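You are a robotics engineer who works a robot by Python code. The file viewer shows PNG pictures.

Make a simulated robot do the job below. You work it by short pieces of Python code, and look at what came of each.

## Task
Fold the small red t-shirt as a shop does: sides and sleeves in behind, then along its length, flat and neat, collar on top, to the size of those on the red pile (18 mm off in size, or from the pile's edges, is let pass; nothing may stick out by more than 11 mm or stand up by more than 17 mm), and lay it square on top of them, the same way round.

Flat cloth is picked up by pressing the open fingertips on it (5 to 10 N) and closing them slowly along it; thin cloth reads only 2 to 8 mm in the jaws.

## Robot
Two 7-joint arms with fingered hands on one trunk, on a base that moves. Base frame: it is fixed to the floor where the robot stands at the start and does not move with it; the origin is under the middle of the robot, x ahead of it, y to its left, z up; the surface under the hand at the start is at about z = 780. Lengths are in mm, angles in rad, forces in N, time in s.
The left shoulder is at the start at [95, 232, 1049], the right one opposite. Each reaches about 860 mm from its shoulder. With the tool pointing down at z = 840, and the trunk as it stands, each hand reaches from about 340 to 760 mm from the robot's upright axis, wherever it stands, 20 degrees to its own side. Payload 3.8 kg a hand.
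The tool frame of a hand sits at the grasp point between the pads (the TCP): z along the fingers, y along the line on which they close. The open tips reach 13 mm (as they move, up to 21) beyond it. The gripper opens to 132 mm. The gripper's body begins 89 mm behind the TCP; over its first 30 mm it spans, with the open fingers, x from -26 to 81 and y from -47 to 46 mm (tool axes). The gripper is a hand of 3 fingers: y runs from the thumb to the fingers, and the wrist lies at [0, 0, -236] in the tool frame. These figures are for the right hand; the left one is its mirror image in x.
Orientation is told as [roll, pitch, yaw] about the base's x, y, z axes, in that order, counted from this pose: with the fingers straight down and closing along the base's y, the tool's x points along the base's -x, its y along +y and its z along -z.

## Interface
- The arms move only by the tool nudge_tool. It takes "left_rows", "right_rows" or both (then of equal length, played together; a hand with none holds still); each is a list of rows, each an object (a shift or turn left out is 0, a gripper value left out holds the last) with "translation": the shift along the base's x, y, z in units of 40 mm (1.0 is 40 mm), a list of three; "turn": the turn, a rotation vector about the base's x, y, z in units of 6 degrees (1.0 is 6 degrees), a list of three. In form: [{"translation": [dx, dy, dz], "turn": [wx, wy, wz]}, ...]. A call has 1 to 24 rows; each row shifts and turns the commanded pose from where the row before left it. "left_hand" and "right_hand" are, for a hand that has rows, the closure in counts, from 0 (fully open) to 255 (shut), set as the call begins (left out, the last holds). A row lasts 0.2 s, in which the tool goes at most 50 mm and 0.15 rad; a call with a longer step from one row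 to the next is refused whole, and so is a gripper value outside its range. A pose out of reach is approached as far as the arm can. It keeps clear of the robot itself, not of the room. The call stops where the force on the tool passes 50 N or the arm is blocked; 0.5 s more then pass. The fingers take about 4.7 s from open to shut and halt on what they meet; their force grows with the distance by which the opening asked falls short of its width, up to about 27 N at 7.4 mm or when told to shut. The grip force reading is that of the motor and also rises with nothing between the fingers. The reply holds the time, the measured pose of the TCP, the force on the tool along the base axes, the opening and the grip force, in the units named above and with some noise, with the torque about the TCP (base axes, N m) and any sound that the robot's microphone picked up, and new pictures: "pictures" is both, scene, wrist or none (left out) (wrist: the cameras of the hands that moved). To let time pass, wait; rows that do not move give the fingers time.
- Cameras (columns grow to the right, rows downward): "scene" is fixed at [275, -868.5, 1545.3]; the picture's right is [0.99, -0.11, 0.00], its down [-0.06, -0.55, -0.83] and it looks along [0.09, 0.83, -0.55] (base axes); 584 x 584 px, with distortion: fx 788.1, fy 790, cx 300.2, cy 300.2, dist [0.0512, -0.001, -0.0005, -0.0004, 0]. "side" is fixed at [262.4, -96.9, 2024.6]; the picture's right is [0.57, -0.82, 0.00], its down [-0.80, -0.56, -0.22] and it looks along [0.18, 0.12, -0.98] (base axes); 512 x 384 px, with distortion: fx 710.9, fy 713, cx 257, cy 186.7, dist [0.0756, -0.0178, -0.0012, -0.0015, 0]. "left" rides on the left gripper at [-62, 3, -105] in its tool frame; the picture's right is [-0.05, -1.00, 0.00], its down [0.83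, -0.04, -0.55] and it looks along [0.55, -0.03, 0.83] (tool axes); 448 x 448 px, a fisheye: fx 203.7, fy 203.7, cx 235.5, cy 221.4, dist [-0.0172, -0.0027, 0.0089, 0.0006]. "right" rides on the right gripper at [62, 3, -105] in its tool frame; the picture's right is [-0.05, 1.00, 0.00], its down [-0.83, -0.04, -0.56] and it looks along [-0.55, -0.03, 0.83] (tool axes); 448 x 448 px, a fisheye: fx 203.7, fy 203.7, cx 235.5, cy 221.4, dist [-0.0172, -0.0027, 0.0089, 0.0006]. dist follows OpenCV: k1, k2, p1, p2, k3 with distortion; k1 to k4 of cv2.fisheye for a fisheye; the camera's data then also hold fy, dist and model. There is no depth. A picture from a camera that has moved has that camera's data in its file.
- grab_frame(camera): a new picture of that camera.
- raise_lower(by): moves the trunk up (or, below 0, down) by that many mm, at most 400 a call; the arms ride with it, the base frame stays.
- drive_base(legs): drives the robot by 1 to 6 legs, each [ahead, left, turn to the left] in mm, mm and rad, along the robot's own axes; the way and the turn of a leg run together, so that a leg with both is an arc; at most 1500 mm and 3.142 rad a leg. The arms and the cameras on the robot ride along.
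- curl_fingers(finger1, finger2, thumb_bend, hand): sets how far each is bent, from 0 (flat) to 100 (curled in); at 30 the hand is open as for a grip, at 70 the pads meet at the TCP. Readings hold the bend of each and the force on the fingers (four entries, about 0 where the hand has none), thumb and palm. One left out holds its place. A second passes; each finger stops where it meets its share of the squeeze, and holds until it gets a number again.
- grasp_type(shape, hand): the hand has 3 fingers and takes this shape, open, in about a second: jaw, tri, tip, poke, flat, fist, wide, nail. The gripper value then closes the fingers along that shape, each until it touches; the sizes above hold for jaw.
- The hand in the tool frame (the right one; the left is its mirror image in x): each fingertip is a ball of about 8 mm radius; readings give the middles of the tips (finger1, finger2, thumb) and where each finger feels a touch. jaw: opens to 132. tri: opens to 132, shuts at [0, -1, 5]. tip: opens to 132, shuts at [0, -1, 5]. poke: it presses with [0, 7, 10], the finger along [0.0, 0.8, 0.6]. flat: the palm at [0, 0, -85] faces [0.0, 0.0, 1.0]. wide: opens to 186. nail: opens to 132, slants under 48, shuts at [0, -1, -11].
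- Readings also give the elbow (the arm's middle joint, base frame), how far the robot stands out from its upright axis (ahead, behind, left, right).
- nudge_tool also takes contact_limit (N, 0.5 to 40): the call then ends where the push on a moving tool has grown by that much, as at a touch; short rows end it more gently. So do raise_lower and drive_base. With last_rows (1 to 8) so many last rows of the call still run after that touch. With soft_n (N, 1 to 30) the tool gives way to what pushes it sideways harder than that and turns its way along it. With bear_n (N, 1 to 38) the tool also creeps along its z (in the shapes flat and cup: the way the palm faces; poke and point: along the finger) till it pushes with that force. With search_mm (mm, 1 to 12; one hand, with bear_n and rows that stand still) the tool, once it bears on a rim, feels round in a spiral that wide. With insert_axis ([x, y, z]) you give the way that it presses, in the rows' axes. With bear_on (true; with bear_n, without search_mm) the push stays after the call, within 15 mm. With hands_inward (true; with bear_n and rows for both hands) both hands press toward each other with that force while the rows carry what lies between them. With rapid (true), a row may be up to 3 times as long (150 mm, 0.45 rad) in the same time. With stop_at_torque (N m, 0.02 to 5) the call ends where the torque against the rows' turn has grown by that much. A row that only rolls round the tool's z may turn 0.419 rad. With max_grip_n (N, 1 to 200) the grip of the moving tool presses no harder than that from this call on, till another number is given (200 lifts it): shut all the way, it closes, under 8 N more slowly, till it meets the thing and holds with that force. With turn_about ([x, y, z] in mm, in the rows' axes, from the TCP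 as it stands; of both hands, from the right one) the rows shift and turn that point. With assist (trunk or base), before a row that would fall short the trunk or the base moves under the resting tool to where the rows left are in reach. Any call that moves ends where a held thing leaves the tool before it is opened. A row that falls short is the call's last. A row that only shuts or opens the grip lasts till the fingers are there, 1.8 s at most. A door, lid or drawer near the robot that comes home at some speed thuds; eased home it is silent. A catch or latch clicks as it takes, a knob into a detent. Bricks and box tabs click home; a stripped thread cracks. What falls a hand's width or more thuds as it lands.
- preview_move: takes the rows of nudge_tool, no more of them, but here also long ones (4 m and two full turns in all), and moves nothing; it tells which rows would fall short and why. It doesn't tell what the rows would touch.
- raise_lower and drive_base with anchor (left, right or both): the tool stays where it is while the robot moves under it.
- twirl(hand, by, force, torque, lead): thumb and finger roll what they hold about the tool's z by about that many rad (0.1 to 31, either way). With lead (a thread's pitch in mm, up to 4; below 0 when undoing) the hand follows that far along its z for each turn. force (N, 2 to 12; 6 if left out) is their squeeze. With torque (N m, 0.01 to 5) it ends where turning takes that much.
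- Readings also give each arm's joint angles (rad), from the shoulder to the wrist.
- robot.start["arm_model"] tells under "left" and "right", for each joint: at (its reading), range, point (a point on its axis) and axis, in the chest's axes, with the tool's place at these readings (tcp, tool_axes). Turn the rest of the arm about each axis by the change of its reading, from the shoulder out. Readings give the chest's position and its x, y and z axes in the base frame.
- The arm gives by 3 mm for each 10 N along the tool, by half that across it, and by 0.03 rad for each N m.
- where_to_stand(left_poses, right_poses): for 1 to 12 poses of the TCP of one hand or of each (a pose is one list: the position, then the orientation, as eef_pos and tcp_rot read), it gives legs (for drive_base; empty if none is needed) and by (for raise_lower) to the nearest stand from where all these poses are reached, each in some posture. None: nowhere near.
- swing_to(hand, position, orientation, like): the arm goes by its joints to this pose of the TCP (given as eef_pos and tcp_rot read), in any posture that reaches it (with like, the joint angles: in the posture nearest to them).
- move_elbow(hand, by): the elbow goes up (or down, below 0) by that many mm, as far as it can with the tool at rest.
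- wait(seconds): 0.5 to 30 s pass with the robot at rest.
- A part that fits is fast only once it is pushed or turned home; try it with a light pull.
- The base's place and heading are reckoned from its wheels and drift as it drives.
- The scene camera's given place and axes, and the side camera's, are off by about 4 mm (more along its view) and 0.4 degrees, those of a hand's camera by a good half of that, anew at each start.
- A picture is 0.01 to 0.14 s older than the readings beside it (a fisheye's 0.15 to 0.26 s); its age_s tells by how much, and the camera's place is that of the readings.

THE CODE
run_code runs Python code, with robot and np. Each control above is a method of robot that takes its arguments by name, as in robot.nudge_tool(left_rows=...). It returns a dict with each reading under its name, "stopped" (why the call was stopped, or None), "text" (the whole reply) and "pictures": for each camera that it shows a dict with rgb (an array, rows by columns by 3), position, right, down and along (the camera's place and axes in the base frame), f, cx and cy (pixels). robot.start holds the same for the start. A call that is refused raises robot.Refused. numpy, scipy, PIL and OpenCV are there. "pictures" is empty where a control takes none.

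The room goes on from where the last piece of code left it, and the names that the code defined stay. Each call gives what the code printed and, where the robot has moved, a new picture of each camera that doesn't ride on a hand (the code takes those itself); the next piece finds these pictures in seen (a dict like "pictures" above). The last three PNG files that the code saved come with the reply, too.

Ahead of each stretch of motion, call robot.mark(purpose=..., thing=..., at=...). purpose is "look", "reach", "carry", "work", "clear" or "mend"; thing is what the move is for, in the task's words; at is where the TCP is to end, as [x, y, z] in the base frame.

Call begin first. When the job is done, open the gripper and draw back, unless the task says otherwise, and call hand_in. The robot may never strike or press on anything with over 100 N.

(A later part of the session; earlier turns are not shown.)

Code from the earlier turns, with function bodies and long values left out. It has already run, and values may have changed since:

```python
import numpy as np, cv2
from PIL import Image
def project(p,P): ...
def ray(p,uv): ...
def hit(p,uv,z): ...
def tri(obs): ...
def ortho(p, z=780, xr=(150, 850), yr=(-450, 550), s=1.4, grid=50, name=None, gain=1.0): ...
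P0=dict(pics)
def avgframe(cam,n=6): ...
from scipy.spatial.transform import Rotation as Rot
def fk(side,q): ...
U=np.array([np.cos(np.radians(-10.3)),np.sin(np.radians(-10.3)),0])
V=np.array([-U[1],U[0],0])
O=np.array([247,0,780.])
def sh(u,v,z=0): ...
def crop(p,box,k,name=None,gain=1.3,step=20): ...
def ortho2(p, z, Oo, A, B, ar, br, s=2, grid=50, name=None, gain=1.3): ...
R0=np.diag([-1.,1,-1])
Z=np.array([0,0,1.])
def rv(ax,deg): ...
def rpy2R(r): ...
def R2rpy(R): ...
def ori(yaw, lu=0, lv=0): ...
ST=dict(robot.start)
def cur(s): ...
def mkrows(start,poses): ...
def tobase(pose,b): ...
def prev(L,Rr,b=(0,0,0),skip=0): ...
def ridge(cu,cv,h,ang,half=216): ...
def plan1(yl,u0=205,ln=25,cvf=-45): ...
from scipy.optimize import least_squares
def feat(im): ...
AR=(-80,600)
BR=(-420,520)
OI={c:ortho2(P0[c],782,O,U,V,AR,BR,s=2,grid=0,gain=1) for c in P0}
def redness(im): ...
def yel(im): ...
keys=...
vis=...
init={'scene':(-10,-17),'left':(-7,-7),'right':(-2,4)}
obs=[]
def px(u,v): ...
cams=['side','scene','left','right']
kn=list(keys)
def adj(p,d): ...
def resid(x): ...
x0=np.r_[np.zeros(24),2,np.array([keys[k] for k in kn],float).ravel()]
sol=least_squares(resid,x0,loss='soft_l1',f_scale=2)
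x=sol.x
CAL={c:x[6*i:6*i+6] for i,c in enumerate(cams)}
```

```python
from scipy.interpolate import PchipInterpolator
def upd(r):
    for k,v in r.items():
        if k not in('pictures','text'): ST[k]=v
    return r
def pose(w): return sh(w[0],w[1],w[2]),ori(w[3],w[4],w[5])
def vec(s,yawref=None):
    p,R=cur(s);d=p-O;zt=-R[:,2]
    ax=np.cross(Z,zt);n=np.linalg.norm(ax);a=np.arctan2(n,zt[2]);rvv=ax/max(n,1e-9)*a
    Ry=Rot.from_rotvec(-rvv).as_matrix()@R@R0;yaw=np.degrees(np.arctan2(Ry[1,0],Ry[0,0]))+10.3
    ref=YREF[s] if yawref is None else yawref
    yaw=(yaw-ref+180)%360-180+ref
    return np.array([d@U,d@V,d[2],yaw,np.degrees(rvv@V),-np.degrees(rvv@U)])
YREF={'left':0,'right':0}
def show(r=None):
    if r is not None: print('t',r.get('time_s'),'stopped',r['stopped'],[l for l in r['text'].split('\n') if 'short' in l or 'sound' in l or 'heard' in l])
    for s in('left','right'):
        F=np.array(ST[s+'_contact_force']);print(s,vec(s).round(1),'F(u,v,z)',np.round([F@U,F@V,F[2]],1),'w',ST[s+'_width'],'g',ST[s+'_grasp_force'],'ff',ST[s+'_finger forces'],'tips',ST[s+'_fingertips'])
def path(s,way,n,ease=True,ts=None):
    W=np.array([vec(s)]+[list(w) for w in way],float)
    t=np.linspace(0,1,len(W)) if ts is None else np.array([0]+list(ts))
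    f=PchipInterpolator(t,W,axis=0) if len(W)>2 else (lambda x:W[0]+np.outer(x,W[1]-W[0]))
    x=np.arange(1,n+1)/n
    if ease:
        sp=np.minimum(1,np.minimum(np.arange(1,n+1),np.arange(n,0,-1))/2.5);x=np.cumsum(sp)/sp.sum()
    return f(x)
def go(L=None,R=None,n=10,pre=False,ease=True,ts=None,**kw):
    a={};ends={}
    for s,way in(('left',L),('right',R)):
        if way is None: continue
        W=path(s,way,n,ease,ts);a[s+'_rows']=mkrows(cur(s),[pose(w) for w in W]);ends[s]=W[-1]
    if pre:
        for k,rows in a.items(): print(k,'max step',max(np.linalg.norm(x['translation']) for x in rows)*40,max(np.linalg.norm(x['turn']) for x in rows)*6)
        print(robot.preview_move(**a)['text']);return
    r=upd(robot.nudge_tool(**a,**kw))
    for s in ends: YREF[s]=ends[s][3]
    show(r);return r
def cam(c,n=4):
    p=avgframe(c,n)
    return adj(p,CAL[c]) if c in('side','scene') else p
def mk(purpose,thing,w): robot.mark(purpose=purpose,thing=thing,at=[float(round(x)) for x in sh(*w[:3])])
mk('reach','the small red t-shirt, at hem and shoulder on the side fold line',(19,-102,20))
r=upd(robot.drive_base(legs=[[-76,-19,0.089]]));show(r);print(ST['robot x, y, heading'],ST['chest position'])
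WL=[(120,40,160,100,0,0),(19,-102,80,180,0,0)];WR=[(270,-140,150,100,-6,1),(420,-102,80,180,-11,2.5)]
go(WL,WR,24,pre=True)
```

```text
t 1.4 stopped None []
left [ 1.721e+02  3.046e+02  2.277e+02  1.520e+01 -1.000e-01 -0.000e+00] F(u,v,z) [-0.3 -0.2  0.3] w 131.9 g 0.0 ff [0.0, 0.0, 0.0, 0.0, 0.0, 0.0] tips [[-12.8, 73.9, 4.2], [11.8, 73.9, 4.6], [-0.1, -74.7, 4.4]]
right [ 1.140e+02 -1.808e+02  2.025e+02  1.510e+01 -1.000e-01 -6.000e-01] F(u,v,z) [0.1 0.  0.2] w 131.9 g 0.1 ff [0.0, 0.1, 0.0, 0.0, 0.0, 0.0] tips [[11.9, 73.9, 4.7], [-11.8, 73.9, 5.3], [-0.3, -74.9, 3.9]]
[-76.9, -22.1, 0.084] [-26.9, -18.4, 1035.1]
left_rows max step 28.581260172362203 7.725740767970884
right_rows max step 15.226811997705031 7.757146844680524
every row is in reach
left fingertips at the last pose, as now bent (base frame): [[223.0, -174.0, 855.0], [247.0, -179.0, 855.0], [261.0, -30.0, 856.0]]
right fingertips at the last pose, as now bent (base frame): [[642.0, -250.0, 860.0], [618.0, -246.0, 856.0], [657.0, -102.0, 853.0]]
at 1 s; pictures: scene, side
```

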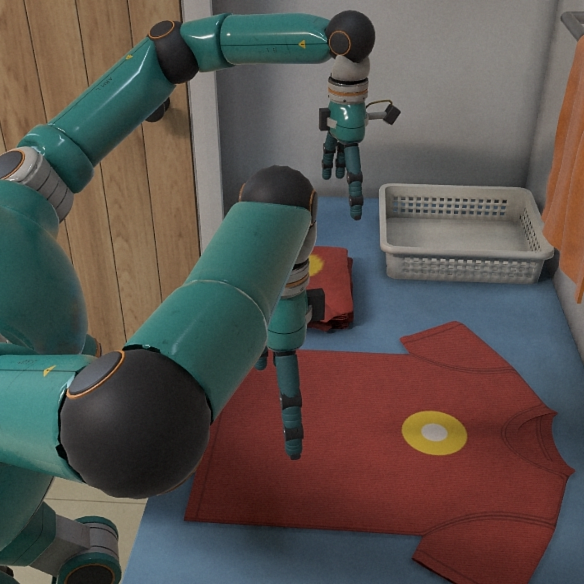

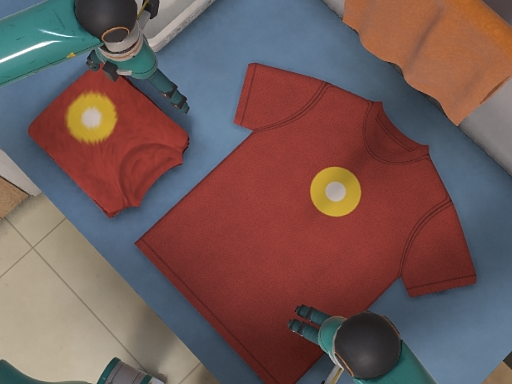

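```python
np.set_printoptions(suppress=True,linewidth=170)
P1={c:cam(c) for c in ['side','scene','left','right']}
r=go(WL,WR,24,left_hand=120,right_hand=120)
print(ST['left_joint angles'],ST['right_joint angles'],ST['left_elbow'],ST['right_elbow'])
P2={c:cam(c) for c in ['side','scene','left','right']}
Image.fromarray(np.hstack([P2['left']['rgb'],P2['right']['rgb']])).resize((1792,896),Image.LANCZOS).save('wr.png')
a=ortho2(P2['left'],783,O,U,V,(-60,140),(-230,30),s=3,grid=20)
b=ortho2(P2['right'],783,O,U,V,(330,530),(-230,30),s=3,grid=20)
Image.fromarray(np.hstack([a,b])).save('o.png')
crop(P1['scene'],(280,220,380,350),7,'p.png',gain=1.8)
```

```text
t 6.7 stopped None []
left [  18.6 -101.9   79.9  180.1    0.    -0.1] F(u,v,z) [-0.2 -0.1  0. ] w 69.3 g 0.0 ff [0.0, 0.0, 0.0, 0.0, 0.0, 0.0] tips [[-11.9, 42.3, 3.8], [12.2, 42.8, 5.2], [-0.8, -43.3, 4.5]]
right [ 420.  -101.5   79.8  179.9  -11.2    2.6] F(u,v,z) [-0.2  0.3 -0.2] w 68.9 g 0.0 ff [0.0, 0.0, 0.0, 0.1, 0.0, 0.0] tips [[11.4, 42.6, 4.4], [-11.7, 43.1, 4.7], [-0.5, -44.1, 3.9]]
[2.862, 0.387, -1.887, 1.901, -0.881, 0.922, 3.007] [2.194, 0.895, -1.604, 1.037, -1.468, 1.41, -0.691] [234.1, 145.1, 1260.9] [350.2, -321.1, 1104.0]
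at 7 s; pictures: scene, side, wr.png, o.png, p.png
```

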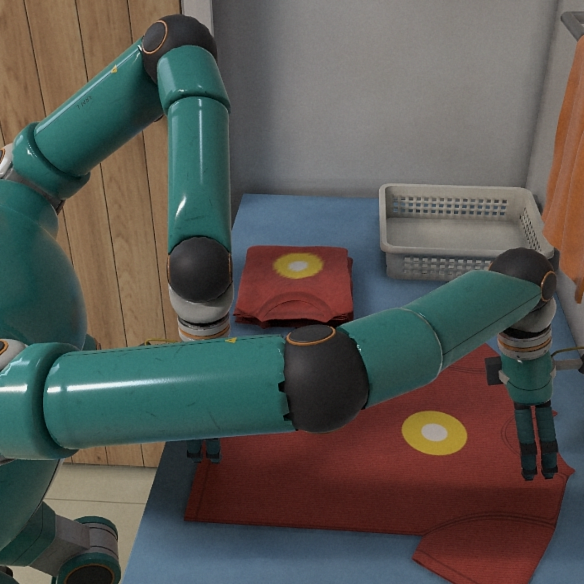

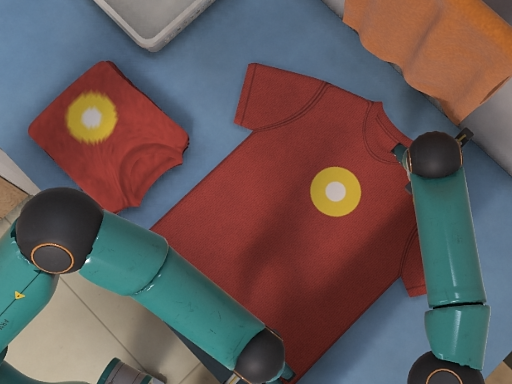

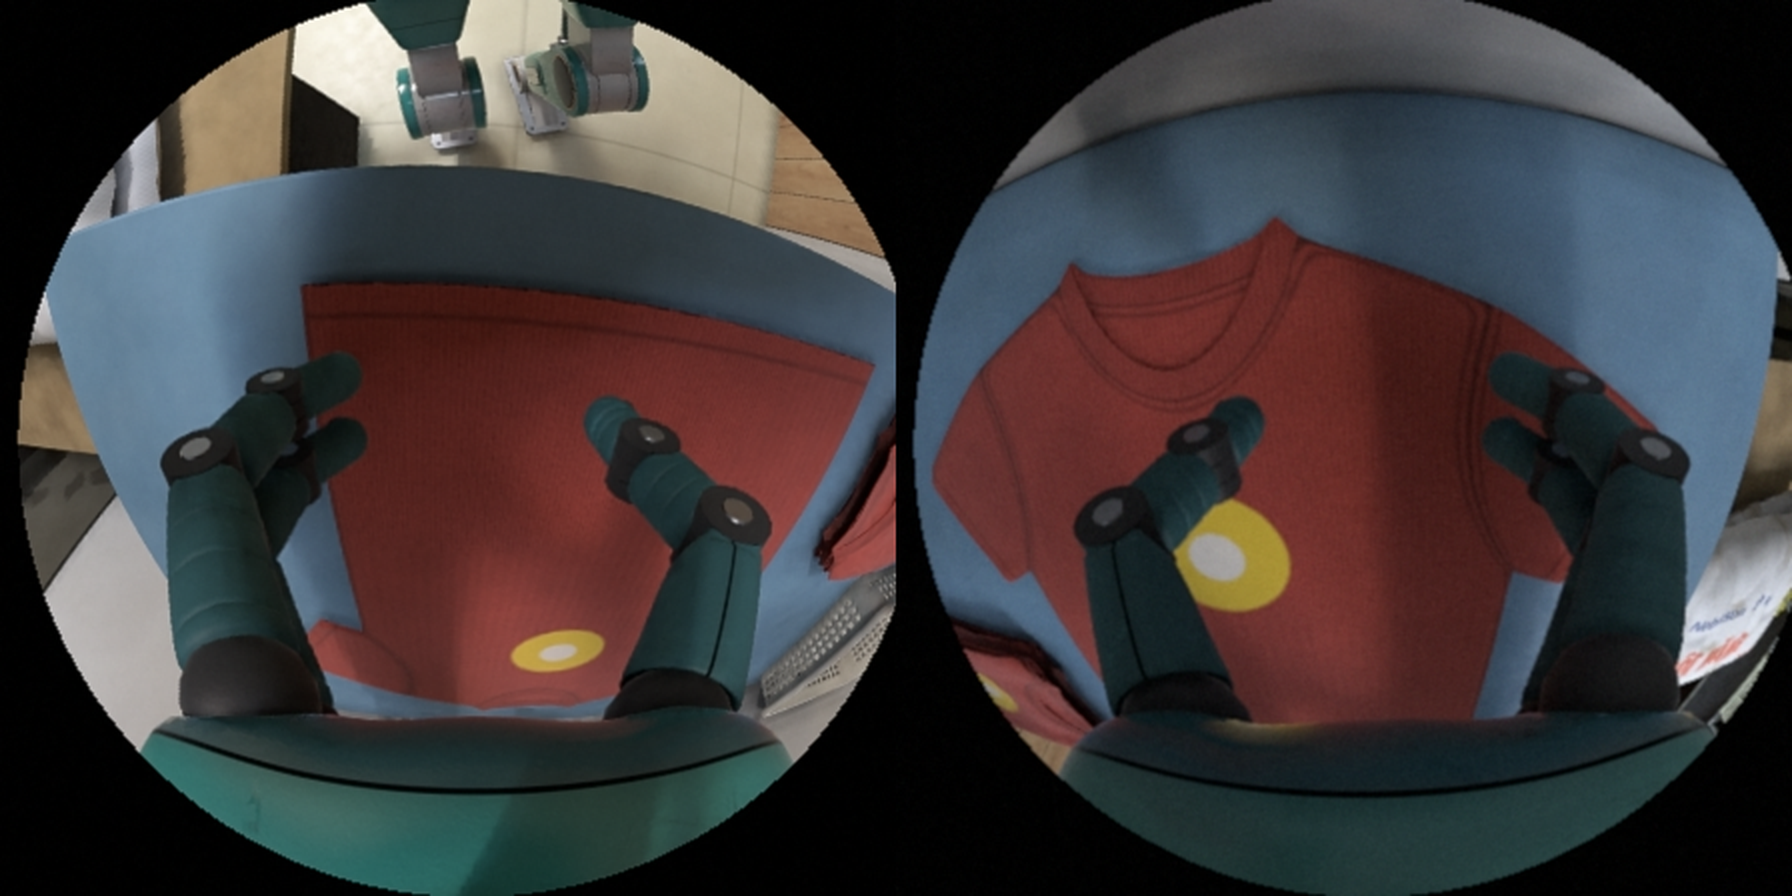

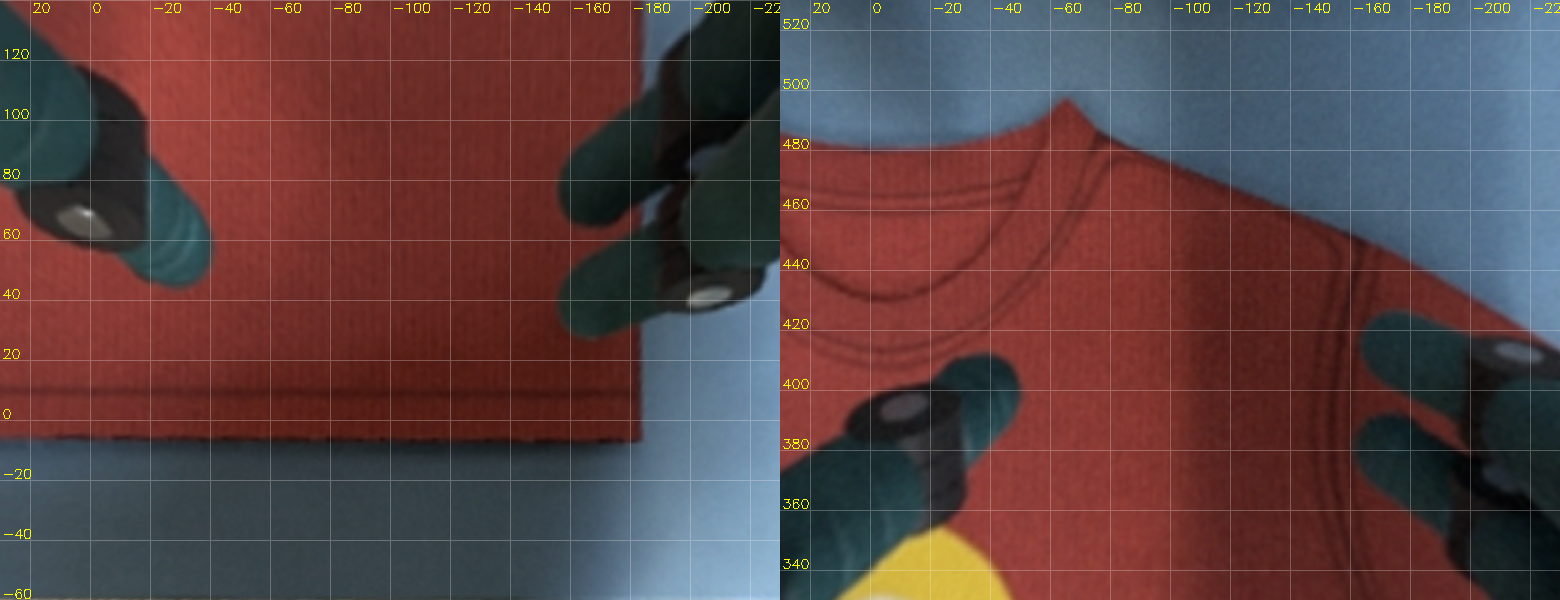

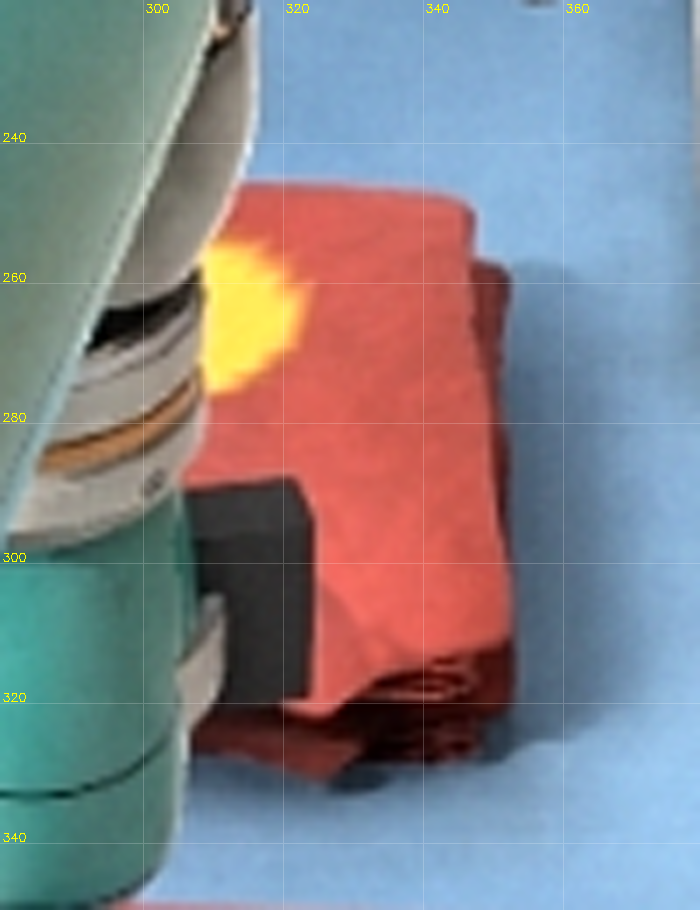

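```python
r=go([(17,-101.5,23,179,0,0)],[(441,-104,24,180,-11,2.3)],7,left_hand=146,right_hand=146)
still=[{'translation':[0,0,0]}]
r=upd(robot.nudge_tool(left_rows=still*6,right_rows=still*6,bear_n=7));show(r)
print(r['text'])
def wr(name='wr.png',gain=1.3,n=3):
    P={c:cam(c,n) for c in['left','right']}
    im=np.clip(np.hstack([P['left']['rgb'],P['right']['rgb']])*gain,0,255).astype(np.uint8)
    Image.fromarray(im).resize((1792,896),Image.LANCZOS).save(name);return P
W=wr()
crop(P2['scene'],(225,230,370,345),8,'p.png',gain=1.9)
```

```text
t 8.5 stopped None []
left [  17.9 -101.5   23.2  179.1    0.    -0. ] F(u,v,z) [ 0.2 -0.1  0.2] w 56.3 g 0.1 ff [0.1, 0.0, 0.0, 0.0, 0.0, 0.1] tips [[-11.5, 35.7, 5.1], [11.5, 35.5, 5.5], [0.2, -37.0, 3.6]]
right [ 441.2 -103.9   23.9  180.1  -10.8    2.4] F(u,v,z) [-0.1  0.2  0.2] w 55.6 g 0.0 ff [0.1, 0.0, 0.0, 0.0, 0.0, 0.1] tips [[12.0, 35.8, 4.3], [-11.6, 35.5, 5.0], [0.3, -37.0, 4.6]]
t 10.2 stopped None []
left [  17.2 -102.    17.1  179.1   -0.2    0.1] F(u,v,z) [0.1 0.4 7.8] w 55.6 g 0.0 ff [0.1, 0.0, 0.0, 0.1, 0.1, 0.0] tips [[-11.5, 35.7, 5.1], [11.5, 35.5, 5.5], [0.2, -37.0, 3.6]]
right [ 442.1 -103.4   20.7  180.1  -11.     1.8] F(u,v,z) [-0.9 -0.8  7.8] w 56.3 g 0.1 ff [0.0, 0.0, 0.0, 0.0, 0.0, 0.0] tips [[12.0, 35.8, 4.3], [-11.6, 35.5, 5.0], [0.2, -37.5, 3.6]]
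time_s: 10.2
left_eef_pos: [245.7, -103.4, 797.1]
left_tcp_rot: [0.002, 0.003, 2.946]
left_contact_force: [0.2, 0.4, 7.8]
left_mean force: [0.21, 0.24, 4.69]
left_torque: [-0.06, 0.0, 0.0]
left_width: 55.6
left_grasp_force: 0.0
left_shape: jaw
left_bend: [53.0, 53.0, 53.0]
left_finger forces: [0.1, 0.0, 0.0, 0.1, 0.1, 0.0]
left_fingertips: [[-11.5, 35.7, 5.1], [11.5, 35.5, 5.5], [0.2, -37.0, 3.6]]
left_joint angles: [2.838, 0.269, -2.014, 1.913, -0.93, 0.738, 3.026]
left_elbow: [238.7, 112.1, 1241.1]
right_eef_pos: [663.5, -180.8, 800.7]
right_tcp_rot: [0.033, 0.192, 2.967]
right_contact_force: [-1.0, -0.6, 7.8]
right_mean force: [-0.95, -0.06, 4.94]
right_torque: [0.17, 0.02, 0.02]
right_width: 56.3
right_grasp_force: 0.1
right_shape: jaw
right_bend: [53.0, 53.0, 53.0]
right_finger forces: [0.0, 0.0, 0.0, 0.0, 0.0, 0.0]
right_fingertips: [[12.0, 35.8, 4.3], [-11.6, 35.5, 5.0], [0.2, -37.5, 3.6]]
right_joint angles: [2.091, 0.813, -1.602, 0.876, -1.477, 1.316, -0.78]
right_elbow: [357.9, -304.1, 1065.9]
left joints allow a turn about the tool's z of: [6.283, -0.175]
right joints allow a turn about the tool's z of: [3.84, -2.094]
trunk travel left (down, up): [-336.0, 146.0]
robot x, y, heading: [-77.2, -22.2, 0.084]
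stands out: [780.0, 280.0, 300.0, 390.0]
chest position: [-27.6, -17.9, 1034.9]
chest axes: [[0.8615, 0.0742, -0.5023], [-0.086, 0.9963, -0.0003], [0.5004, 0.0434, 0.8647]]
at 10 s; pictures: scene, side, wr.png, p.png
```

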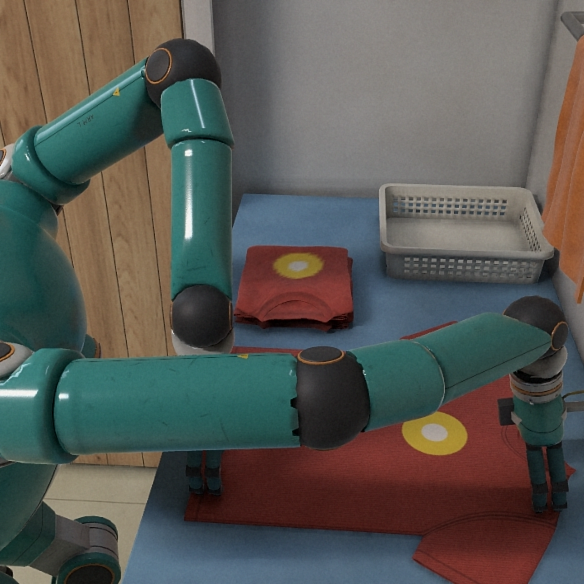

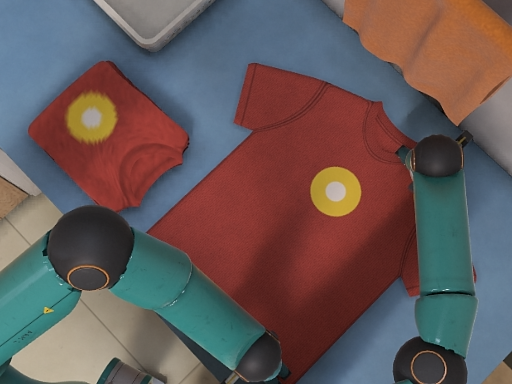

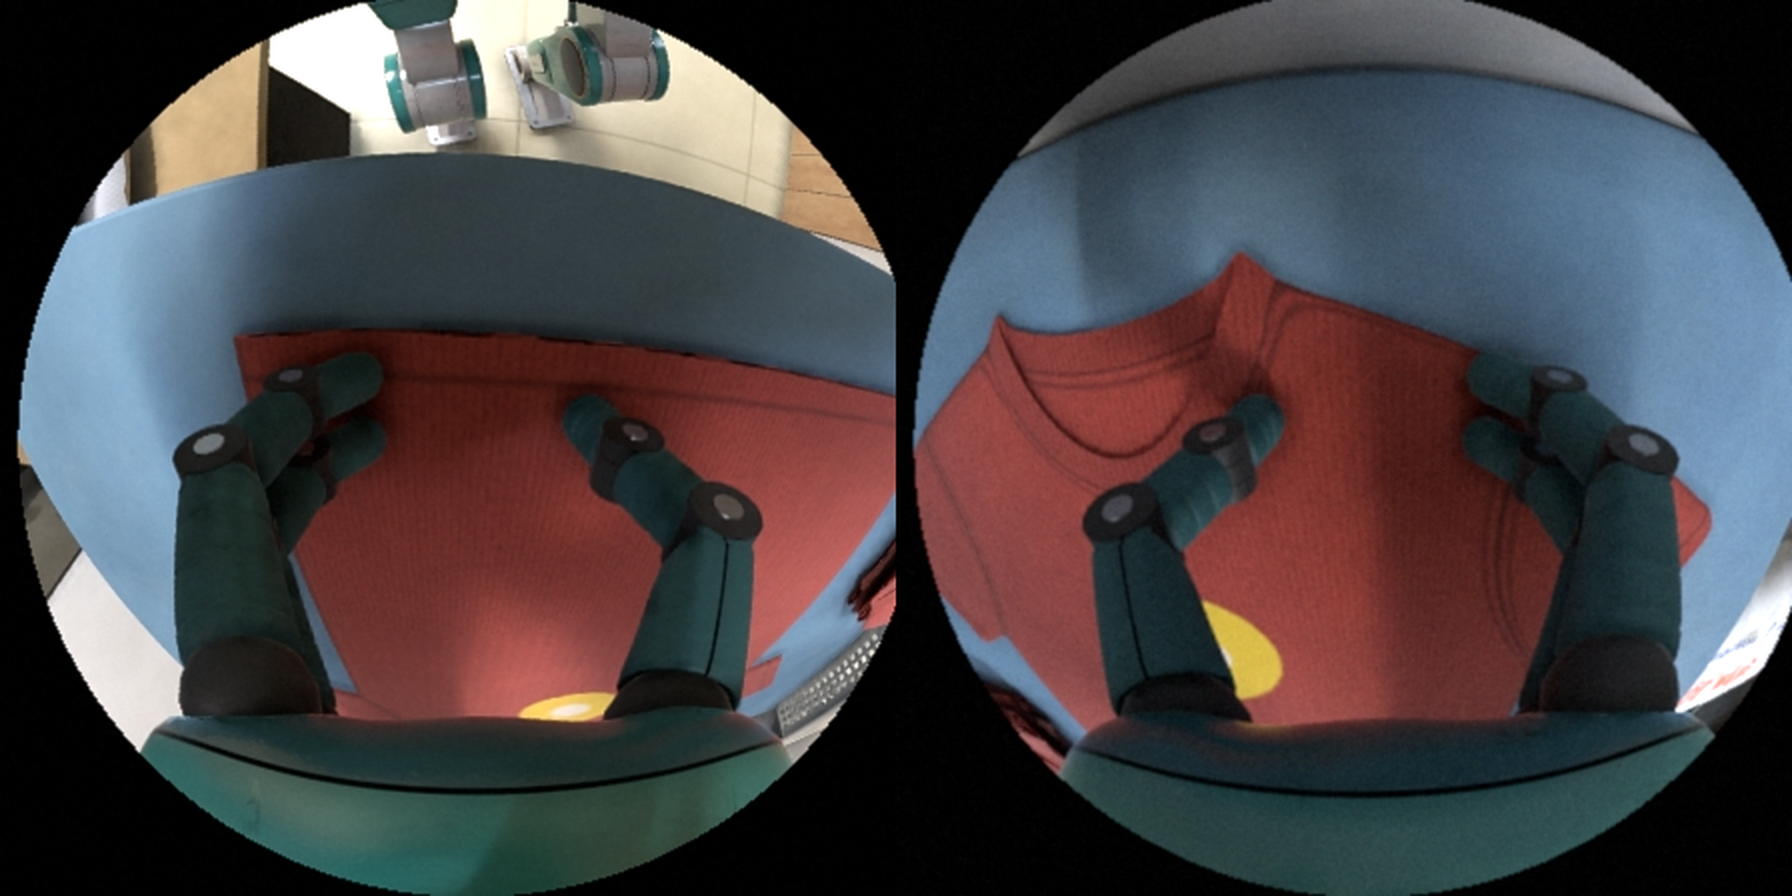

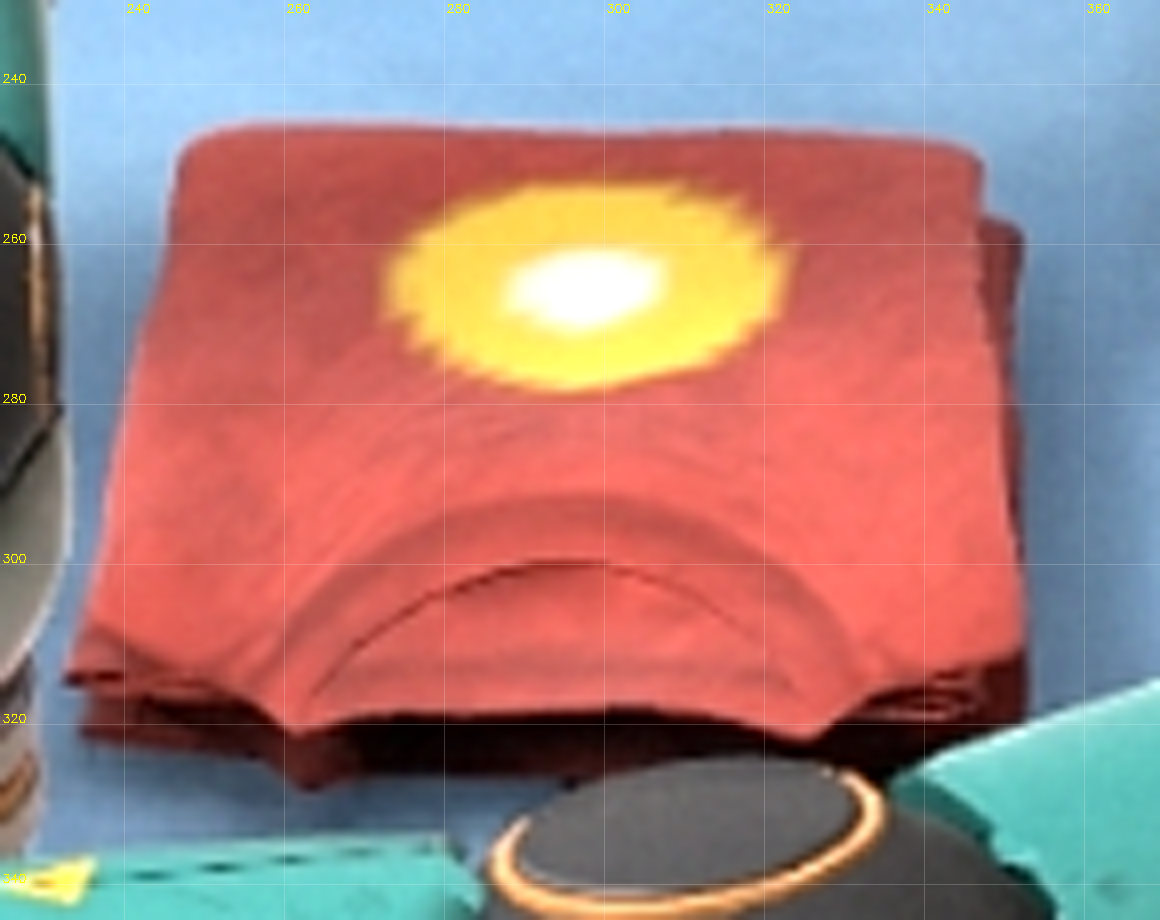

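```python
mk('work','pinch the t-shirt on its side fold line',(17,-102,17))
r=upd(robot.nudge_tool(left_rows=still*3,right_rows=still*3,bear_n=7,left_hand=200,right_hand=200));show(r)
print(ST['left_torque'],ST['right_torque'])
W=wr()
```

```text
t 11.7 stopped None []
left [  17.1 -101.5   14.4  179.1   -0.1    0.1] F(u,v,z) [0.2 0.4 7.2] w 14.3 g 2.3 ff [0.0, 0.0, 0.0, 0.0, 0.0, 0.0] tips [[-11.7, 9.3, 2.7], [11.8, 10.0, 3.0], [0.9, -10.0, 0.9]]
right [ 442.2 -103.7   18.3  180.1  -10.9    2.2] F(u,v,z) [-0.6 -0.8  7.3] w 15.7 g 2.6 ff [0.0, 0.1, 0.0, 0.0, 0.0, 0.1] tips [[12.3, 10.5, 4.0], [-12.3, 10.8, 2.2], [-0.1, -11.9, 0.9]]
[0.0, -0.02, 0.0] [-0.03, 0.11, -0.01]
at 12 s; pictures: scene, side, wr.png
```

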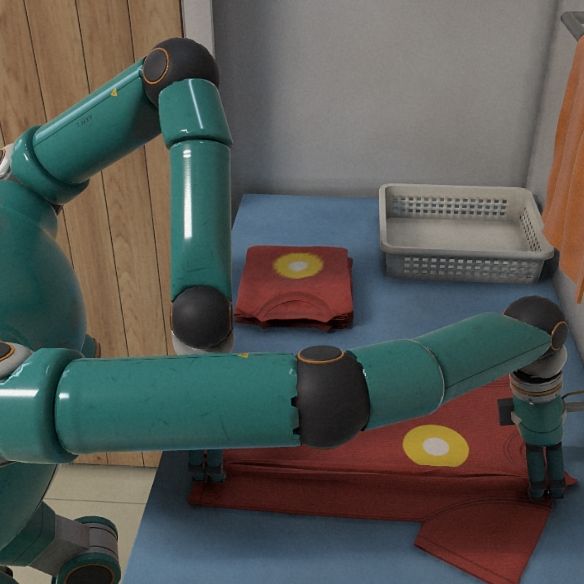

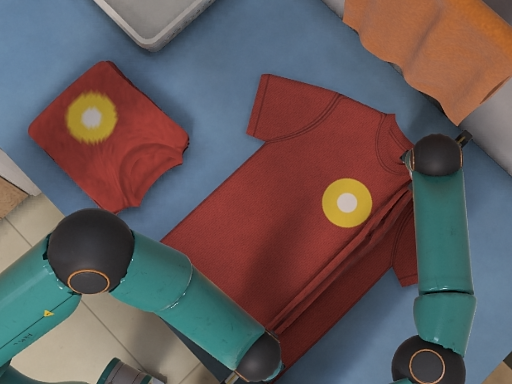

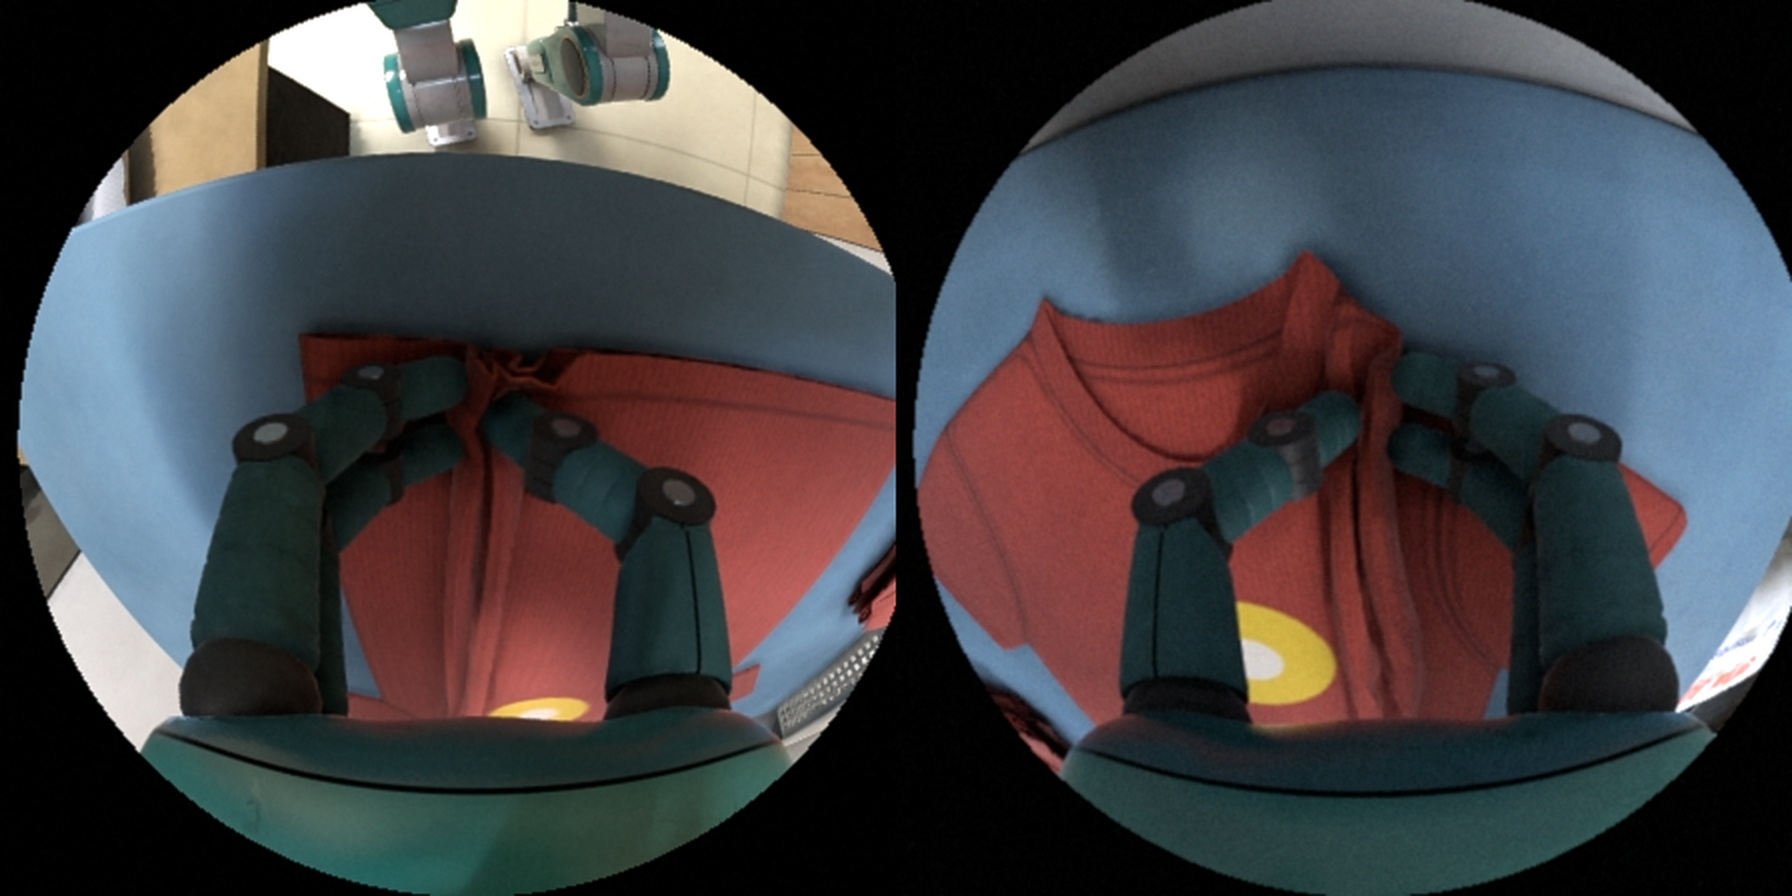

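```python
r=upd(robot.nudge_tool(left_rows=still*3,right_rows=still*3,bear_n=7,left_hand=255,right_hand=255));show(r)
W=wr(n=6)
a=crop(W['left'],(190,150,320,270),7,gain=2.0,step=1000);b=crop(W['right'],(170,120,300,240),7,gain=2.0,step=1000)
Image.fromarray(np.hstack([a,b])).save('z.png')
Sd=cam('side');ortho2(Sd,783,O,U,V,(-80,600),(-420,520),s=1.6,name='a.png');
```

```text
t 13.7 stopped None []
left [  17.9 -101.8   14.7  179.1   -0.1    0.2] F(u,v,z) [ 0.4 -1.   6.9] w 8.8 g 27.0 ff [0.0, 0.0, 0.0, 0.0, 0.0, 0.1] tips [[-12.8, 7.5, 3.0], [11.4, 6.7, 3.1], [-0.6, -5.6, 0.7]]
right [ 442.4 -103.9   19.   180.1  -10.9    2.4] F(u,v,z) [-0.1 -1.2  7.2] w 10.5 g 27.1 ff [0.1, 0.0, 0.0, 0.0, 0.0, 0.1] tips [[11.3, 8.0, 3.1], [-11.7, 9.0, 3.5], [0.8, -8.7, 1.2]]
at 17 s; pictures: scene, side, wr.png, z.png, a.png
```

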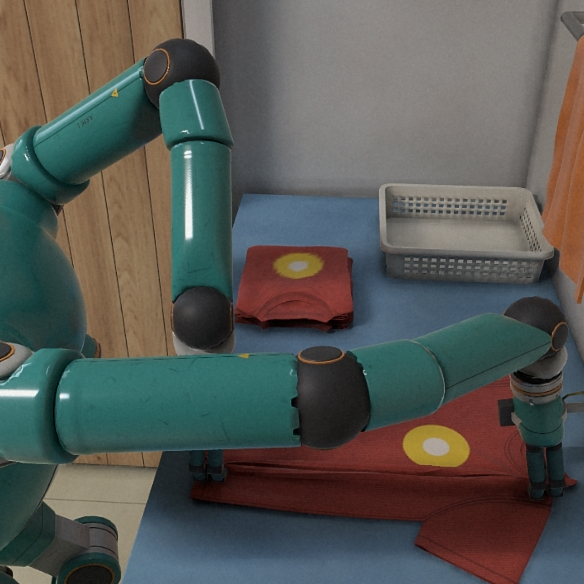

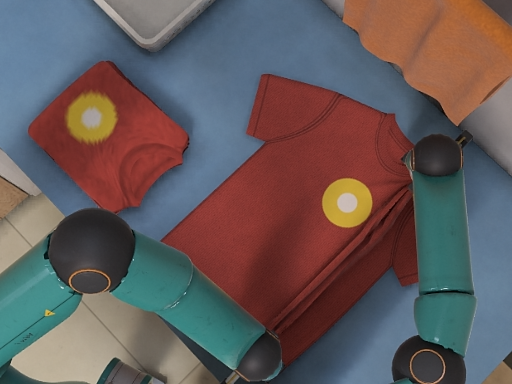

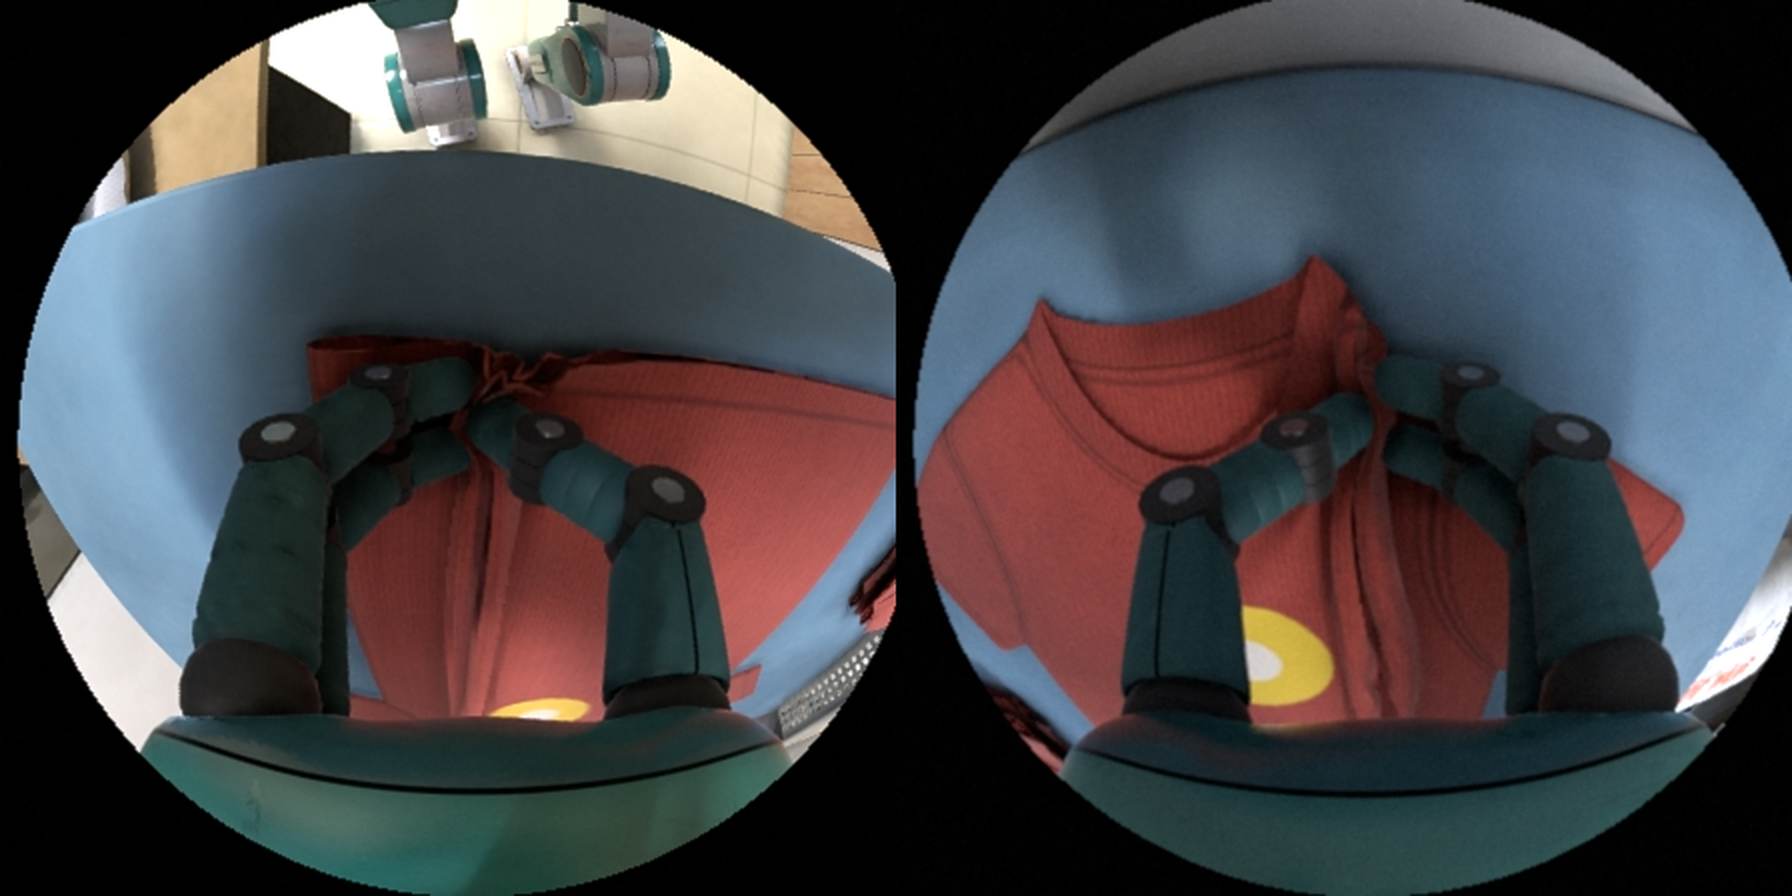

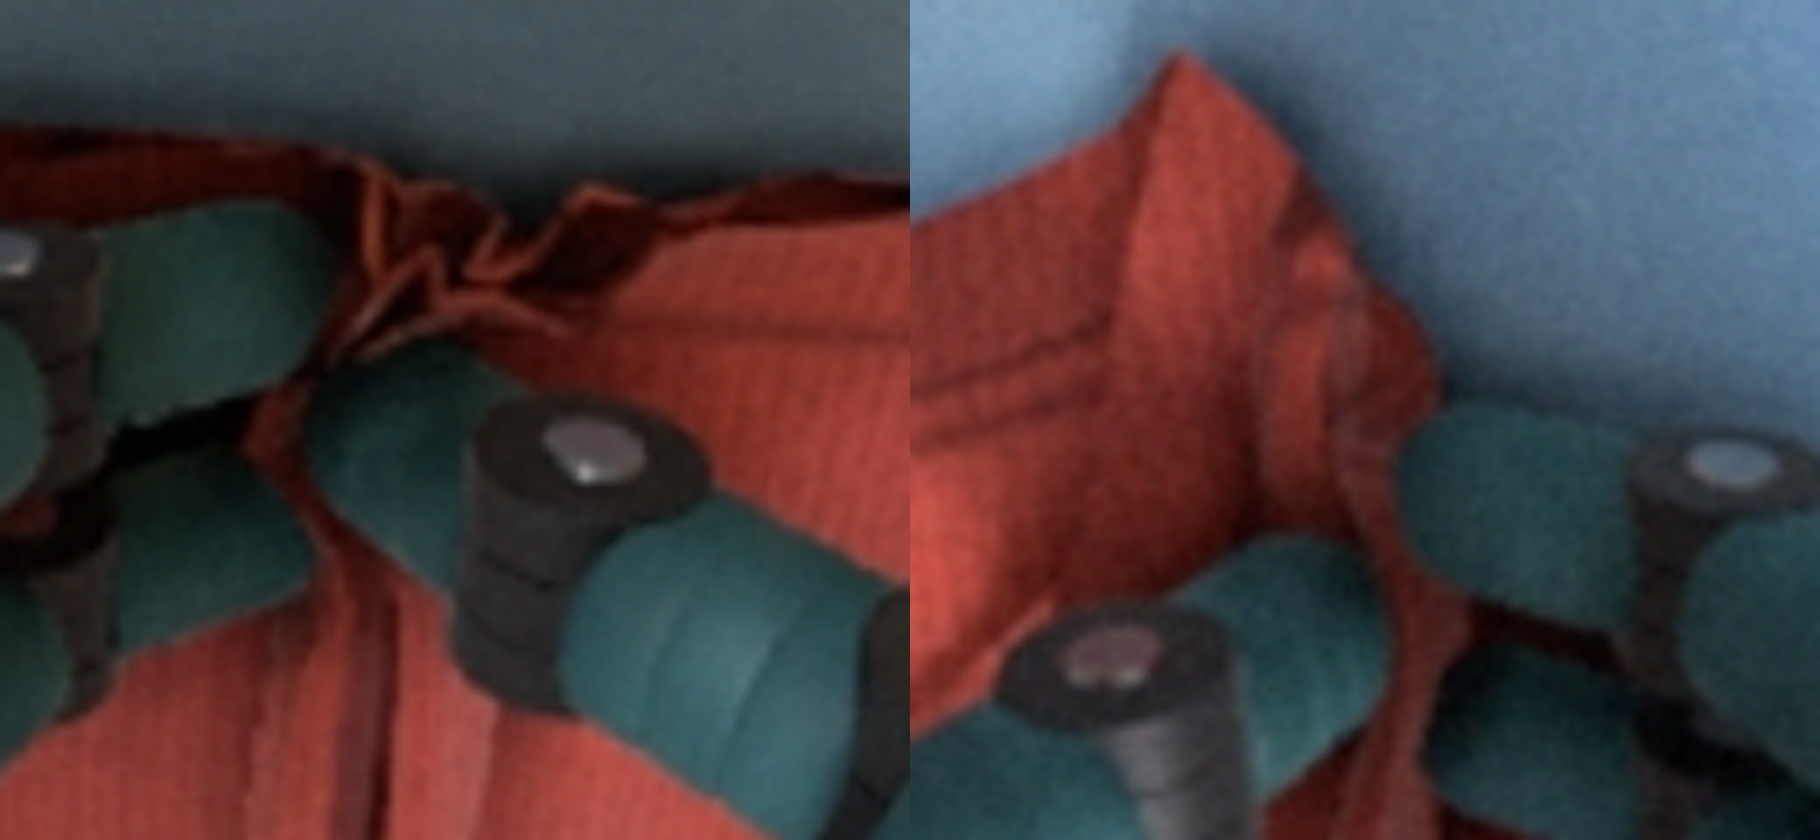

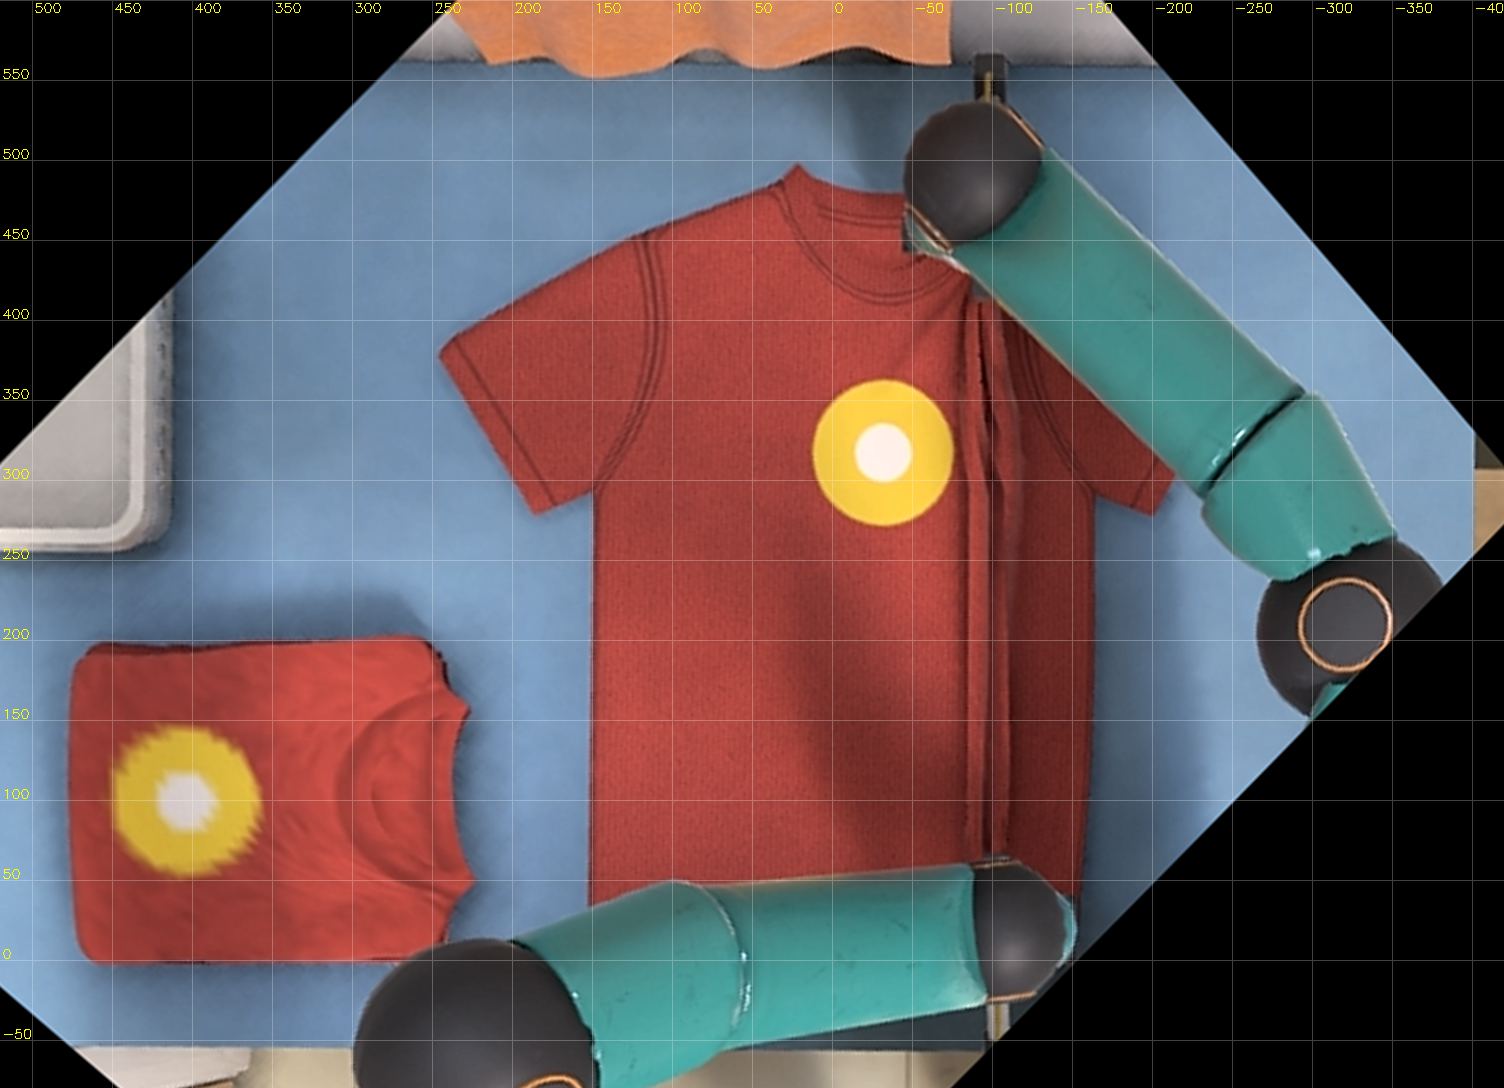

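```python
mk('mend','flatten the double pleat, to pinch a single fold',(17,-102,17))
r=upd(robot.nudge_tool(left_rows=still*4,right_rows=still*4,bear_n=7,left_hand=144,right_hand=144));show(r)
W=wr(n=2)
Sd=cam('side',2);ortho2(Sd,783,O,U,V,(-80,600),(-420,520),s=1.6,name='a.png');
```

```text
t 18.7 stopped None []
left [  17.9 -101.5   14.5  179.1   -0.1    0.1] F(u,v,z) [ 0.7 -0.5  4.5] w 25.5 g 3.6 ff [0.0, 0.1, 0.1, 0.1, 0.0, 0.1] tips [[-12.0, 14.4, 2.1], [11.4, 13.7, 3.7], [0.0, -16.4, 0.9]]
right [ 442.6 -104.3   18.7  180.1  -10.9    2.4] F(u,v,z) [-0.5 -0.5  5.9] w 25.2 g 4.6 ff [0.0, 0.0, 0.1, 0.0, 0.1, 0.0] tips [[11.9, 15.1, 2.9], [-12.3, 16.5, 2.9], [0.2, -15.3, 1.0]]
at 19 s; pictures: scene, side, wr.png, a.png
```

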